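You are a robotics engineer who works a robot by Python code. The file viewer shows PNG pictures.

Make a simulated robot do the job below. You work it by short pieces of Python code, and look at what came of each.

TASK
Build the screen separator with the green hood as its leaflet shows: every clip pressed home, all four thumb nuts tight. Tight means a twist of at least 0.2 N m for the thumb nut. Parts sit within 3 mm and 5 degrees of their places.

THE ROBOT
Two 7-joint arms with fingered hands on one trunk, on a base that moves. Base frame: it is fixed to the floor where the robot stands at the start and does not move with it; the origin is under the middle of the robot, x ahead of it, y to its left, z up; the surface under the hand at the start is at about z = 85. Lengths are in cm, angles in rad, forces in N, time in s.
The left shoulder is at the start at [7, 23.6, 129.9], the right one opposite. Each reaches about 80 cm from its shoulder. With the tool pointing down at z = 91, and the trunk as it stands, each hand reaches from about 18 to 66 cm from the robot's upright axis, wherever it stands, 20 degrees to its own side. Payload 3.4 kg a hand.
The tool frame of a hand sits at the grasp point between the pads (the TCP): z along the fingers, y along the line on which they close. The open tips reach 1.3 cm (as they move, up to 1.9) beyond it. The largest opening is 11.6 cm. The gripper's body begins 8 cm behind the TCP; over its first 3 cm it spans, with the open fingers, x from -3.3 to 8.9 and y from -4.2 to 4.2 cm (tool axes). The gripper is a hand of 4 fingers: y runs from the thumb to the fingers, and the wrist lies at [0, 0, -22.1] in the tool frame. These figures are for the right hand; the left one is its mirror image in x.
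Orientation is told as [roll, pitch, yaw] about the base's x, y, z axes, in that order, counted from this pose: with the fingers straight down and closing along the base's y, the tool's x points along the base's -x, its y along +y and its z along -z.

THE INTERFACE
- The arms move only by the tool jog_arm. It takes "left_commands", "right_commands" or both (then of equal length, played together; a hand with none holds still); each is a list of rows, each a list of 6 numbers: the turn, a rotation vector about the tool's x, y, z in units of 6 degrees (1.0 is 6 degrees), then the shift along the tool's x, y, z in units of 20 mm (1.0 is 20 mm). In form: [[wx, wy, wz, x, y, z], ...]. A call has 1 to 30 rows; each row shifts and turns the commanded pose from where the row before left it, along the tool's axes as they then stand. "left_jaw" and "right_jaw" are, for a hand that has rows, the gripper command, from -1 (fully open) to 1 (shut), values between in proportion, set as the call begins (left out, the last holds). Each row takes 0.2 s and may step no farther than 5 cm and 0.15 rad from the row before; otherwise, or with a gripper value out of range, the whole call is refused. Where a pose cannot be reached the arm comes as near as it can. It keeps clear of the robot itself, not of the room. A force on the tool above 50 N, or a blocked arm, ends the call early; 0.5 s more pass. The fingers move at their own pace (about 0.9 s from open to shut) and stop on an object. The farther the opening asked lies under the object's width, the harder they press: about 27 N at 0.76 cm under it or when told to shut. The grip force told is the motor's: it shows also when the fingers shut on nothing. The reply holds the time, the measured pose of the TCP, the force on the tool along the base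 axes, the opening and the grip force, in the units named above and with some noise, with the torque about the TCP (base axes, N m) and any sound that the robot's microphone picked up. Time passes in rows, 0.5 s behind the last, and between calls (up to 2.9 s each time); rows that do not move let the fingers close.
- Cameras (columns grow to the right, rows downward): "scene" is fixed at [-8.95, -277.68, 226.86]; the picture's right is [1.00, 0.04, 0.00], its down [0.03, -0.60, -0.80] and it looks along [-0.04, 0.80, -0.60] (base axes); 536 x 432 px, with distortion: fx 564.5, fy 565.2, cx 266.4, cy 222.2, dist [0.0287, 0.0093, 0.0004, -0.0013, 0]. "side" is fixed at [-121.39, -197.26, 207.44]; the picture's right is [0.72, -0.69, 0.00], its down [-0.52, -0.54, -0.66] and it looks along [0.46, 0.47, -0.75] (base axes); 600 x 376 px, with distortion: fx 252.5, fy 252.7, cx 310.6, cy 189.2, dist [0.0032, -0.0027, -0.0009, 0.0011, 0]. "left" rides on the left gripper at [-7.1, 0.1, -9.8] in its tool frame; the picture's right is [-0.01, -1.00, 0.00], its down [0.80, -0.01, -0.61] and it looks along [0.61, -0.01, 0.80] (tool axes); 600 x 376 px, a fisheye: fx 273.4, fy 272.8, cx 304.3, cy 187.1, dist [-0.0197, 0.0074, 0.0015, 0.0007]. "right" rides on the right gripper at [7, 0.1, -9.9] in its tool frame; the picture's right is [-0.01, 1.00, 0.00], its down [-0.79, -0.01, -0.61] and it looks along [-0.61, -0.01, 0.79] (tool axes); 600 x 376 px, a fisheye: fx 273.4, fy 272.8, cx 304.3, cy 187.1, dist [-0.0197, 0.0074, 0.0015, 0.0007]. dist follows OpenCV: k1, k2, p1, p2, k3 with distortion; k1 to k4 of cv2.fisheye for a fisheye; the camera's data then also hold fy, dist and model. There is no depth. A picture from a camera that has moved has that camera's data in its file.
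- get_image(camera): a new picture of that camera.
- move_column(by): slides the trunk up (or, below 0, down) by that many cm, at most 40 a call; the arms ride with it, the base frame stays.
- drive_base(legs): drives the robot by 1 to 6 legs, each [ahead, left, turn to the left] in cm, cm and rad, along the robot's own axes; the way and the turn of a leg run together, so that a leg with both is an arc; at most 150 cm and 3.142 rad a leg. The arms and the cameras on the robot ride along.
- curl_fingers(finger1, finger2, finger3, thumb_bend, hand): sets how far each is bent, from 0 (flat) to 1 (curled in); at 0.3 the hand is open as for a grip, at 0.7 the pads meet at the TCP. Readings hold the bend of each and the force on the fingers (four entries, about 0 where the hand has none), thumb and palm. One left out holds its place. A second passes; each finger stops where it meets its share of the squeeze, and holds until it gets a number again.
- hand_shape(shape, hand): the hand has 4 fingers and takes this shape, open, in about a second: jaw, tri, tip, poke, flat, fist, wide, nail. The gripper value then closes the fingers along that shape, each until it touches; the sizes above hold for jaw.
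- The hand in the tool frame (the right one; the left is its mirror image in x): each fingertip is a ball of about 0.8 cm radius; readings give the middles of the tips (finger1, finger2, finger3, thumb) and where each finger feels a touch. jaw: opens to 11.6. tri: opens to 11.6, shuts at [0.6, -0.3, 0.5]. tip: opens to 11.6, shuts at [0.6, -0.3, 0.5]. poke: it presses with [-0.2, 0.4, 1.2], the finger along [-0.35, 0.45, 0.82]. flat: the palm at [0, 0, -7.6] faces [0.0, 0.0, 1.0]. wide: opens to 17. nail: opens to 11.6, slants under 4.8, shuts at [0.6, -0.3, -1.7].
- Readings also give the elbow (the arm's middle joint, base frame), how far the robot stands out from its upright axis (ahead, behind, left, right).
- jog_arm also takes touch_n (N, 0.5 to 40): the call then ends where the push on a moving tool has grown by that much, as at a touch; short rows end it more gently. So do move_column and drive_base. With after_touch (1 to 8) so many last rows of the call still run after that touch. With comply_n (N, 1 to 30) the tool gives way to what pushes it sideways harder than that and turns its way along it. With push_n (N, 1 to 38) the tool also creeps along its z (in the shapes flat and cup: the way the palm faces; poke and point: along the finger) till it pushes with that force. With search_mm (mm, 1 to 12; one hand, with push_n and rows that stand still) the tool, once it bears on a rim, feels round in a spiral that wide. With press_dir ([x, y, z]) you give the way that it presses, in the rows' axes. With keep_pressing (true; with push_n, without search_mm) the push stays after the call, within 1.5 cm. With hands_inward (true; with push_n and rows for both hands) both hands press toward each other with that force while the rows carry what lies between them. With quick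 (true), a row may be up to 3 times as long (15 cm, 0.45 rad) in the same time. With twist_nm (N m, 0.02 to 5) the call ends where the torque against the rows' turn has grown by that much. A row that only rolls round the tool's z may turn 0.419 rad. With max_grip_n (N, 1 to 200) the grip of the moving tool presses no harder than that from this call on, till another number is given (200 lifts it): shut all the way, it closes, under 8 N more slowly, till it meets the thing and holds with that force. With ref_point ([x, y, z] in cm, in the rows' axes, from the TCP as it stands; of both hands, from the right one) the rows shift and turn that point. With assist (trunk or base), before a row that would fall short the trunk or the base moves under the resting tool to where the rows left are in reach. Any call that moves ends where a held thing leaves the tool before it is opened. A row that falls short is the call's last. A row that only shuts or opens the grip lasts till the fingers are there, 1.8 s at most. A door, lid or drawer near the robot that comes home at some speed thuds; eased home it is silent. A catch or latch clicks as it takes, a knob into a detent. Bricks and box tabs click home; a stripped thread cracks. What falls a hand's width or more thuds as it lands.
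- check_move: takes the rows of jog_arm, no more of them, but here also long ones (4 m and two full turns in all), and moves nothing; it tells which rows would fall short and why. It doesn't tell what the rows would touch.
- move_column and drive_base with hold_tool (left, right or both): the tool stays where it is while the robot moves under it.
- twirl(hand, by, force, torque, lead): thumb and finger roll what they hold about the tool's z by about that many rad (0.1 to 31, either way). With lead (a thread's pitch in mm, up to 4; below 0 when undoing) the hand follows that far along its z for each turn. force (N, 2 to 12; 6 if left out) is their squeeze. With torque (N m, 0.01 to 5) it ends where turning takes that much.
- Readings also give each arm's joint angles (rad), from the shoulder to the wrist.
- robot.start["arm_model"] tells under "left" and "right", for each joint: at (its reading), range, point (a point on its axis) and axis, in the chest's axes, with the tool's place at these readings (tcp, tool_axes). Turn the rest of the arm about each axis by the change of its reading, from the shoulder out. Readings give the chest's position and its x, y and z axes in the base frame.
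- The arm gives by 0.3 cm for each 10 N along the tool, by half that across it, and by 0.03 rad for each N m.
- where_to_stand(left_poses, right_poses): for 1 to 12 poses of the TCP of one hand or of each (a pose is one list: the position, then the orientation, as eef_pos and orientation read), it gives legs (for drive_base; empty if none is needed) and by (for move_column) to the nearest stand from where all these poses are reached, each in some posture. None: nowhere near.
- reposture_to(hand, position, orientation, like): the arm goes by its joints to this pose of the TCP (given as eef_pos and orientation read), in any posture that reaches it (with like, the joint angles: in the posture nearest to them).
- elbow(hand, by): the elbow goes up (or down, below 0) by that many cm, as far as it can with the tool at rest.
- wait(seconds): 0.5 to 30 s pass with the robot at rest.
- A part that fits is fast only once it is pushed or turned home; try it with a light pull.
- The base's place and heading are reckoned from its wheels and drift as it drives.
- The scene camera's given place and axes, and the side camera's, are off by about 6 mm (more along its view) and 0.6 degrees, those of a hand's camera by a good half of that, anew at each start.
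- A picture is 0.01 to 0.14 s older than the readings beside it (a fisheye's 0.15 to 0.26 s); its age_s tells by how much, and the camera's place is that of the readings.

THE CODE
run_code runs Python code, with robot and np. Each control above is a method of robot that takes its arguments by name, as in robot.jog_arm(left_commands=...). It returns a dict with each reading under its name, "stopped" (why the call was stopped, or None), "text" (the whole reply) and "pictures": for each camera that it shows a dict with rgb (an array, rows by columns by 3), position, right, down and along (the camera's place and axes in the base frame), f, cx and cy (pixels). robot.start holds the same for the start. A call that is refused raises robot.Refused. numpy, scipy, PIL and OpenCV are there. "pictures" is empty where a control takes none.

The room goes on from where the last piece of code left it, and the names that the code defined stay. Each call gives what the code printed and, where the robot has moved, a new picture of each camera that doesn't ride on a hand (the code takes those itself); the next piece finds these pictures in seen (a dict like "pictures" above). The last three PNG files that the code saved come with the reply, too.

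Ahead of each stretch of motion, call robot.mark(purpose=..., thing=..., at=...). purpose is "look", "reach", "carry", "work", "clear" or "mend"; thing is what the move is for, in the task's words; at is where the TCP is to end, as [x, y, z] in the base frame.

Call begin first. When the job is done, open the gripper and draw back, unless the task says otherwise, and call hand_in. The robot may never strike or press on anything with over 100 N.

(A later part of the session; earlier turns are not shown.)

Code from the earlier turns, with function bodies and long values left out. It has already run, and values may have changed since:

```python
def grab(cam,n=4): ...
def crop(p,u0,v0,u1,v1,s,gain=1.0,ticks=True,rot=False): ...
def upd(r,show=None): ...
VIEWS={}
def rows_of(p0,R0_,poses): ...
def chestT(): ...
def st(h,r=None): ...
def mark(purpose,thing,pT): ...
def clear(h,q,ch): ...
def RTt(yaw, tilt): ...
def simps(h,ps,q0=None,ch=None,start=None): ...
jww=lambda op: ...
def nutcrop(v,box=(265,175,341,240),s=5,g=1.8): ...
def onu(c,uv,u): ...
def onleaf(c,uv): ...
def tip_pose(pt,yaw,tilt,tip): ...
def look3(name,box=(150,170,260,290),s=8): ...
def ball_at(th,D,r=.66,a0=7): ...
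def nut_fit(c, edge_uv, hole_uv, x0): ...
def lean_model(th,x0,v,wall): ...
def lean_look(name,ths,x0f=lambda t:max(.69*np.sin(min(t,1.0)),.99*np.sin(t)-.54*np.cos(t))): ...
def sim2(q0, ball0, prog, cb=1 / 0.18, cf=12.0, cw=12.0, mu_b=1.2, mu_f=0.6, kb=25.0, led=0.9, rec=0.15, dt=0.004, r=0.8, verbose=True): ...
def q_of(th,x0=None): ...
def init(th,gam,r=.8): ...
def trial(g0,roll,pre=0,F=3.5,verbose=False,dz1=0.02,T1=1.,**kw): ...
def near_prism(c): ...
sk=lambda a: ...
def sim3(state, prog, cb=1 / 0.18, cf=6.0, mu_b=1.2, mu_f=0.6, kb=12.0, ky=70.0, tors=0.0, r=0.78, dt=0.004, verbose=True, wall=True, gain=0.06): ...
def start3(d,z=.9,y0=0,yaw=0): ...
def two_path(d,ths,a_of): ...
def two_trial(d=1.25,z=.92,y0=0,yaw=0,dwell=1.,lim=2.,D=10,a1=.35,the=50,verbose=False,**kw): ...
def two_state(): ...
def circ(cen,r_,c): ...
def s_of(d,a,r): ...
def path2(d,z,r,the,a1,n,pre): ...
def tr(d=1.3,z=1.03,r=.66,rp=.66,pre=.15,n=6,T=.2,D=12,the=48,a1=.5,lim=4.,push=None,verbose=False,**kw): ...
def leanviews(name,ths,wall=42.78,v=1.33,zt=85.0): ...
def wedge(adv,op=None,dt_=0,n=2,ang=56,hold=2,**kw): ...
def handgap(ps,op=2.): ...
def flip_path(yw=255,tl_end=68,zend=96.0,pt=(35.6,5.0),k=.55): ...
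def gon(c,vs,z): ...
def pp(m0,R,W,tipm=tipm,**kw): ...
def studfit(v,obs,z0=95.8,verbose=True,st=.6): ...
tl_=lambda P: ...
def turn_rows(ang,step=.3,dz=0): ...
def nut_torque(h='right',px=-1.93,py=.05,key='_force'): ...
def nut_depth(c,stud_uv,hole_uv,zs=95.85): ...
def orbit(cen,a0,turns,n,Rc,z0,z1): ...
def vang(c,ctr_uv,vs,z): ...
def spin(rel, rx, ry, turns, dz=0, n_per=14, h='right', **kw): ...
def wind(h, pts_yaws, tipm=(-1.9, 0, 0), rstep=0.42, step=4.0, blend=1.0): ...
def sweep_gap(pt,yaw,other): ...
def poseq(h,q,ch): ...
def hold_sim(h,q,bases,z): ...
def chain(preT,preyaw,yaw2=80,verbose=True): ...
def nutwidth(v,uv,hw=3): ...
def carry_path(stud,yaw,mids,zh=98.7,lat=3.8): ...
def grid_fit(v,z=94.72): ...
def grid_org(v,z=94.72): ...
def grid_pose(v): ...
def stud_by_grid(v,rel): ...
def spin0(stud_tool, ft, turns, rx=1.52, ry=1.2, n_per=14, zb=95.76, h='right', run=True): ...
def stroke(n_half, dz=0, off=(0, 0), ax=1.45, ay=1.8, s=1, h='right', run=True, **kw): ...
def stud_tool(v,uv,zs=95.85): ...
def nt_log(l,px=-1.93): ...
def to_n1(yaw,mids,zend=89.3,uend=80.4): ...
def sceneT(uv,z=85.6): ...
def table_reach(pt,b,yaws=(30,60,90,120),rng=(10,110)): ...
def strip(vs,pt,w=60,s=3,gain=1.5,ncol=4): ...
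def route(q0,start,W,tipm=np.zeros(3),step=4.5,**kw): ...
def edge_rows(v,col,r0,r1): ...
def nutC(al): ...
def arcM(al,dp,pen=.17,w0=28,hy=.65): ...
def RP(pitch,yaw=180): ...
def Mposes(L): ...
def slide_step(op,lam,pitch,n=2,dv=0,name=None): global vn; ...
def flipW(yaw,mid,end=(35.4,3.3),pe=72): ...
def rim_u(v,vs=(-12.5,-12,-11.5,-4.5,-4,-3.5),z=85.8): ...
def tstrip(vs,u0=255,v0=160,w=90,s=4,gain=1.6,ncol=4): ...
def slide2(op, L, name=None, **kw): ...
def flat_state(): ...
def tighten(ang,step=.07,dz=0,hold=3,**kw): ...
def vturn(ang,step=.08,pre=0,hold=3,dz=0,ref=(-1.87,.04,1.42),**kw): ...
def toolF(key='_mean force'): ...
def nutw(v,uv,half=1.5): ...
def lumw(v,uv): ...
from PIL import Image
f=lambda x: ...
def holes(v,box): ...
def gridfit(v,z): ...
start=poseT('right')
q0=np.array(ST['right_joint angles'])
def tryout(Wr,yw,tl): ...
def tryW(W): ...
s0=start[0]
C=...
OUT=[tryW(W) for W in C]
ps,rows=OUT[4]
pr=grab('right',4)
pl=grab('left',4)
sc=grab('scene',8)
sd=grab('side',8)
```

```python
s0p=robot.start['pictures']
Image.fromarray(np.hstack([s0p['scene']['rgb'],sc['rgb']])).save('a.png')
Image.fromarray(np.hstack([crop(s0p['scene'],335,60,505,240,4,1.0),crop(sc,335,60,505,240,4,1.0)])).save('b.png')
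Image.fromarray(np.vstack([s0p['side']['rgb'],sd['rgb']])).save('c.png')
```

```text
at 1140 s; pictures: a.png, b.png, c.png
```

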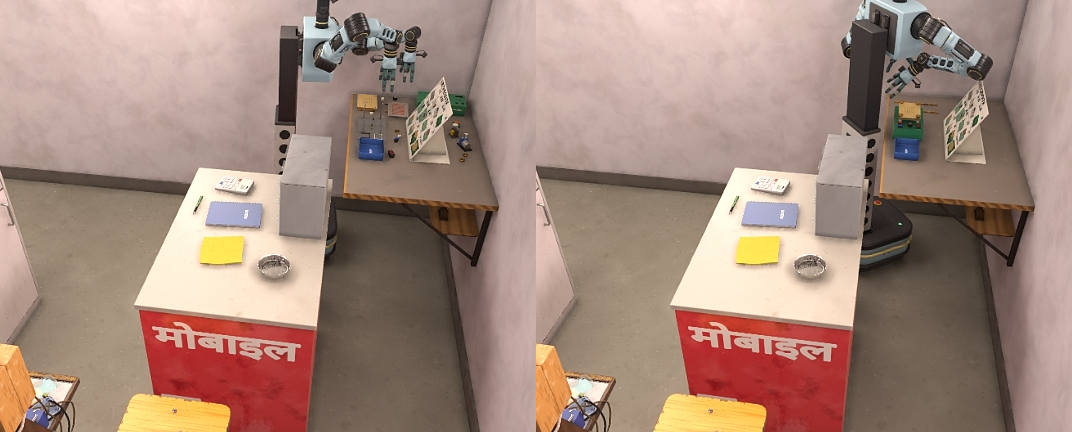

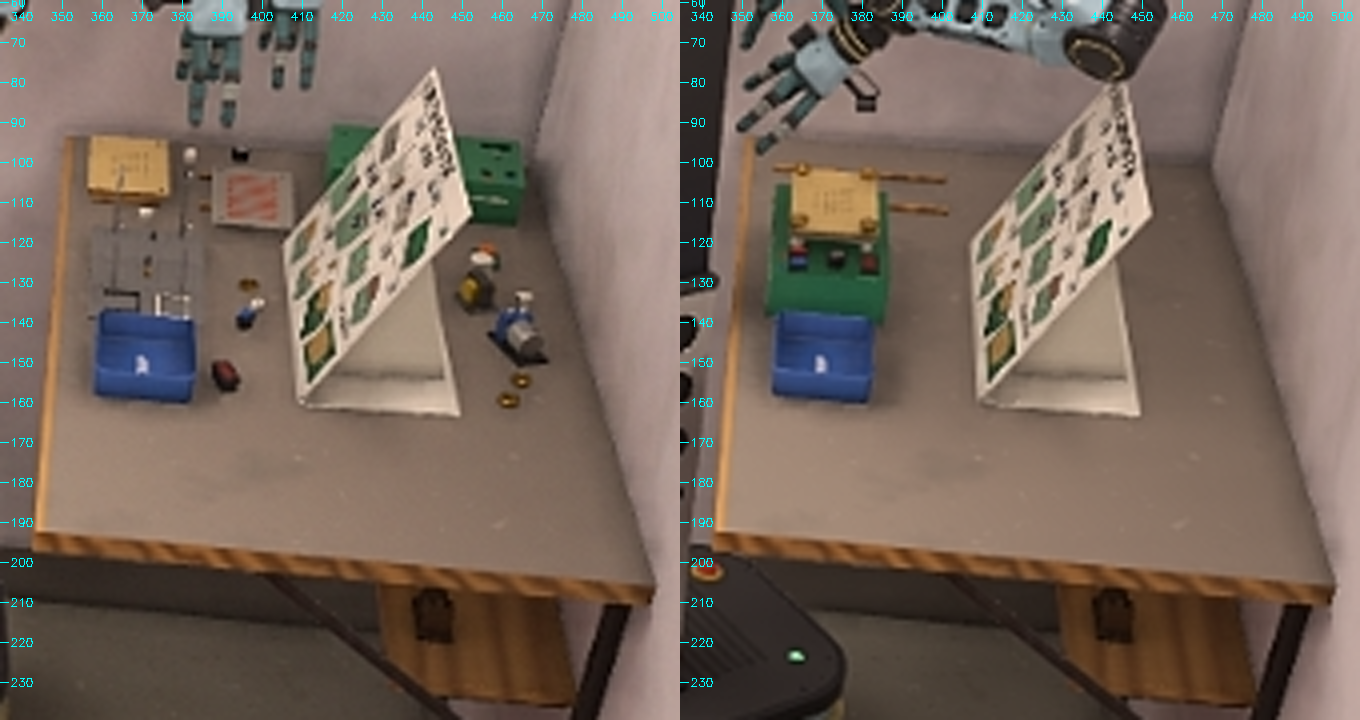

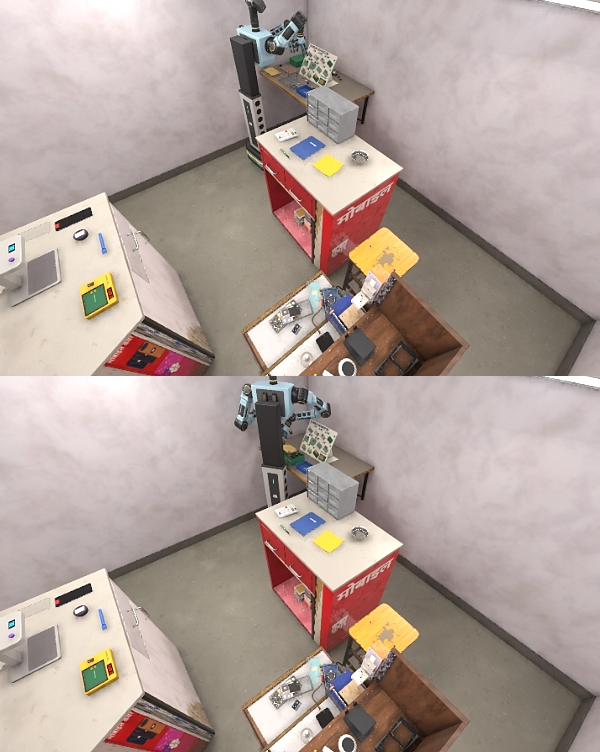

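Request:
hand_in()

```text
Handed in.
```

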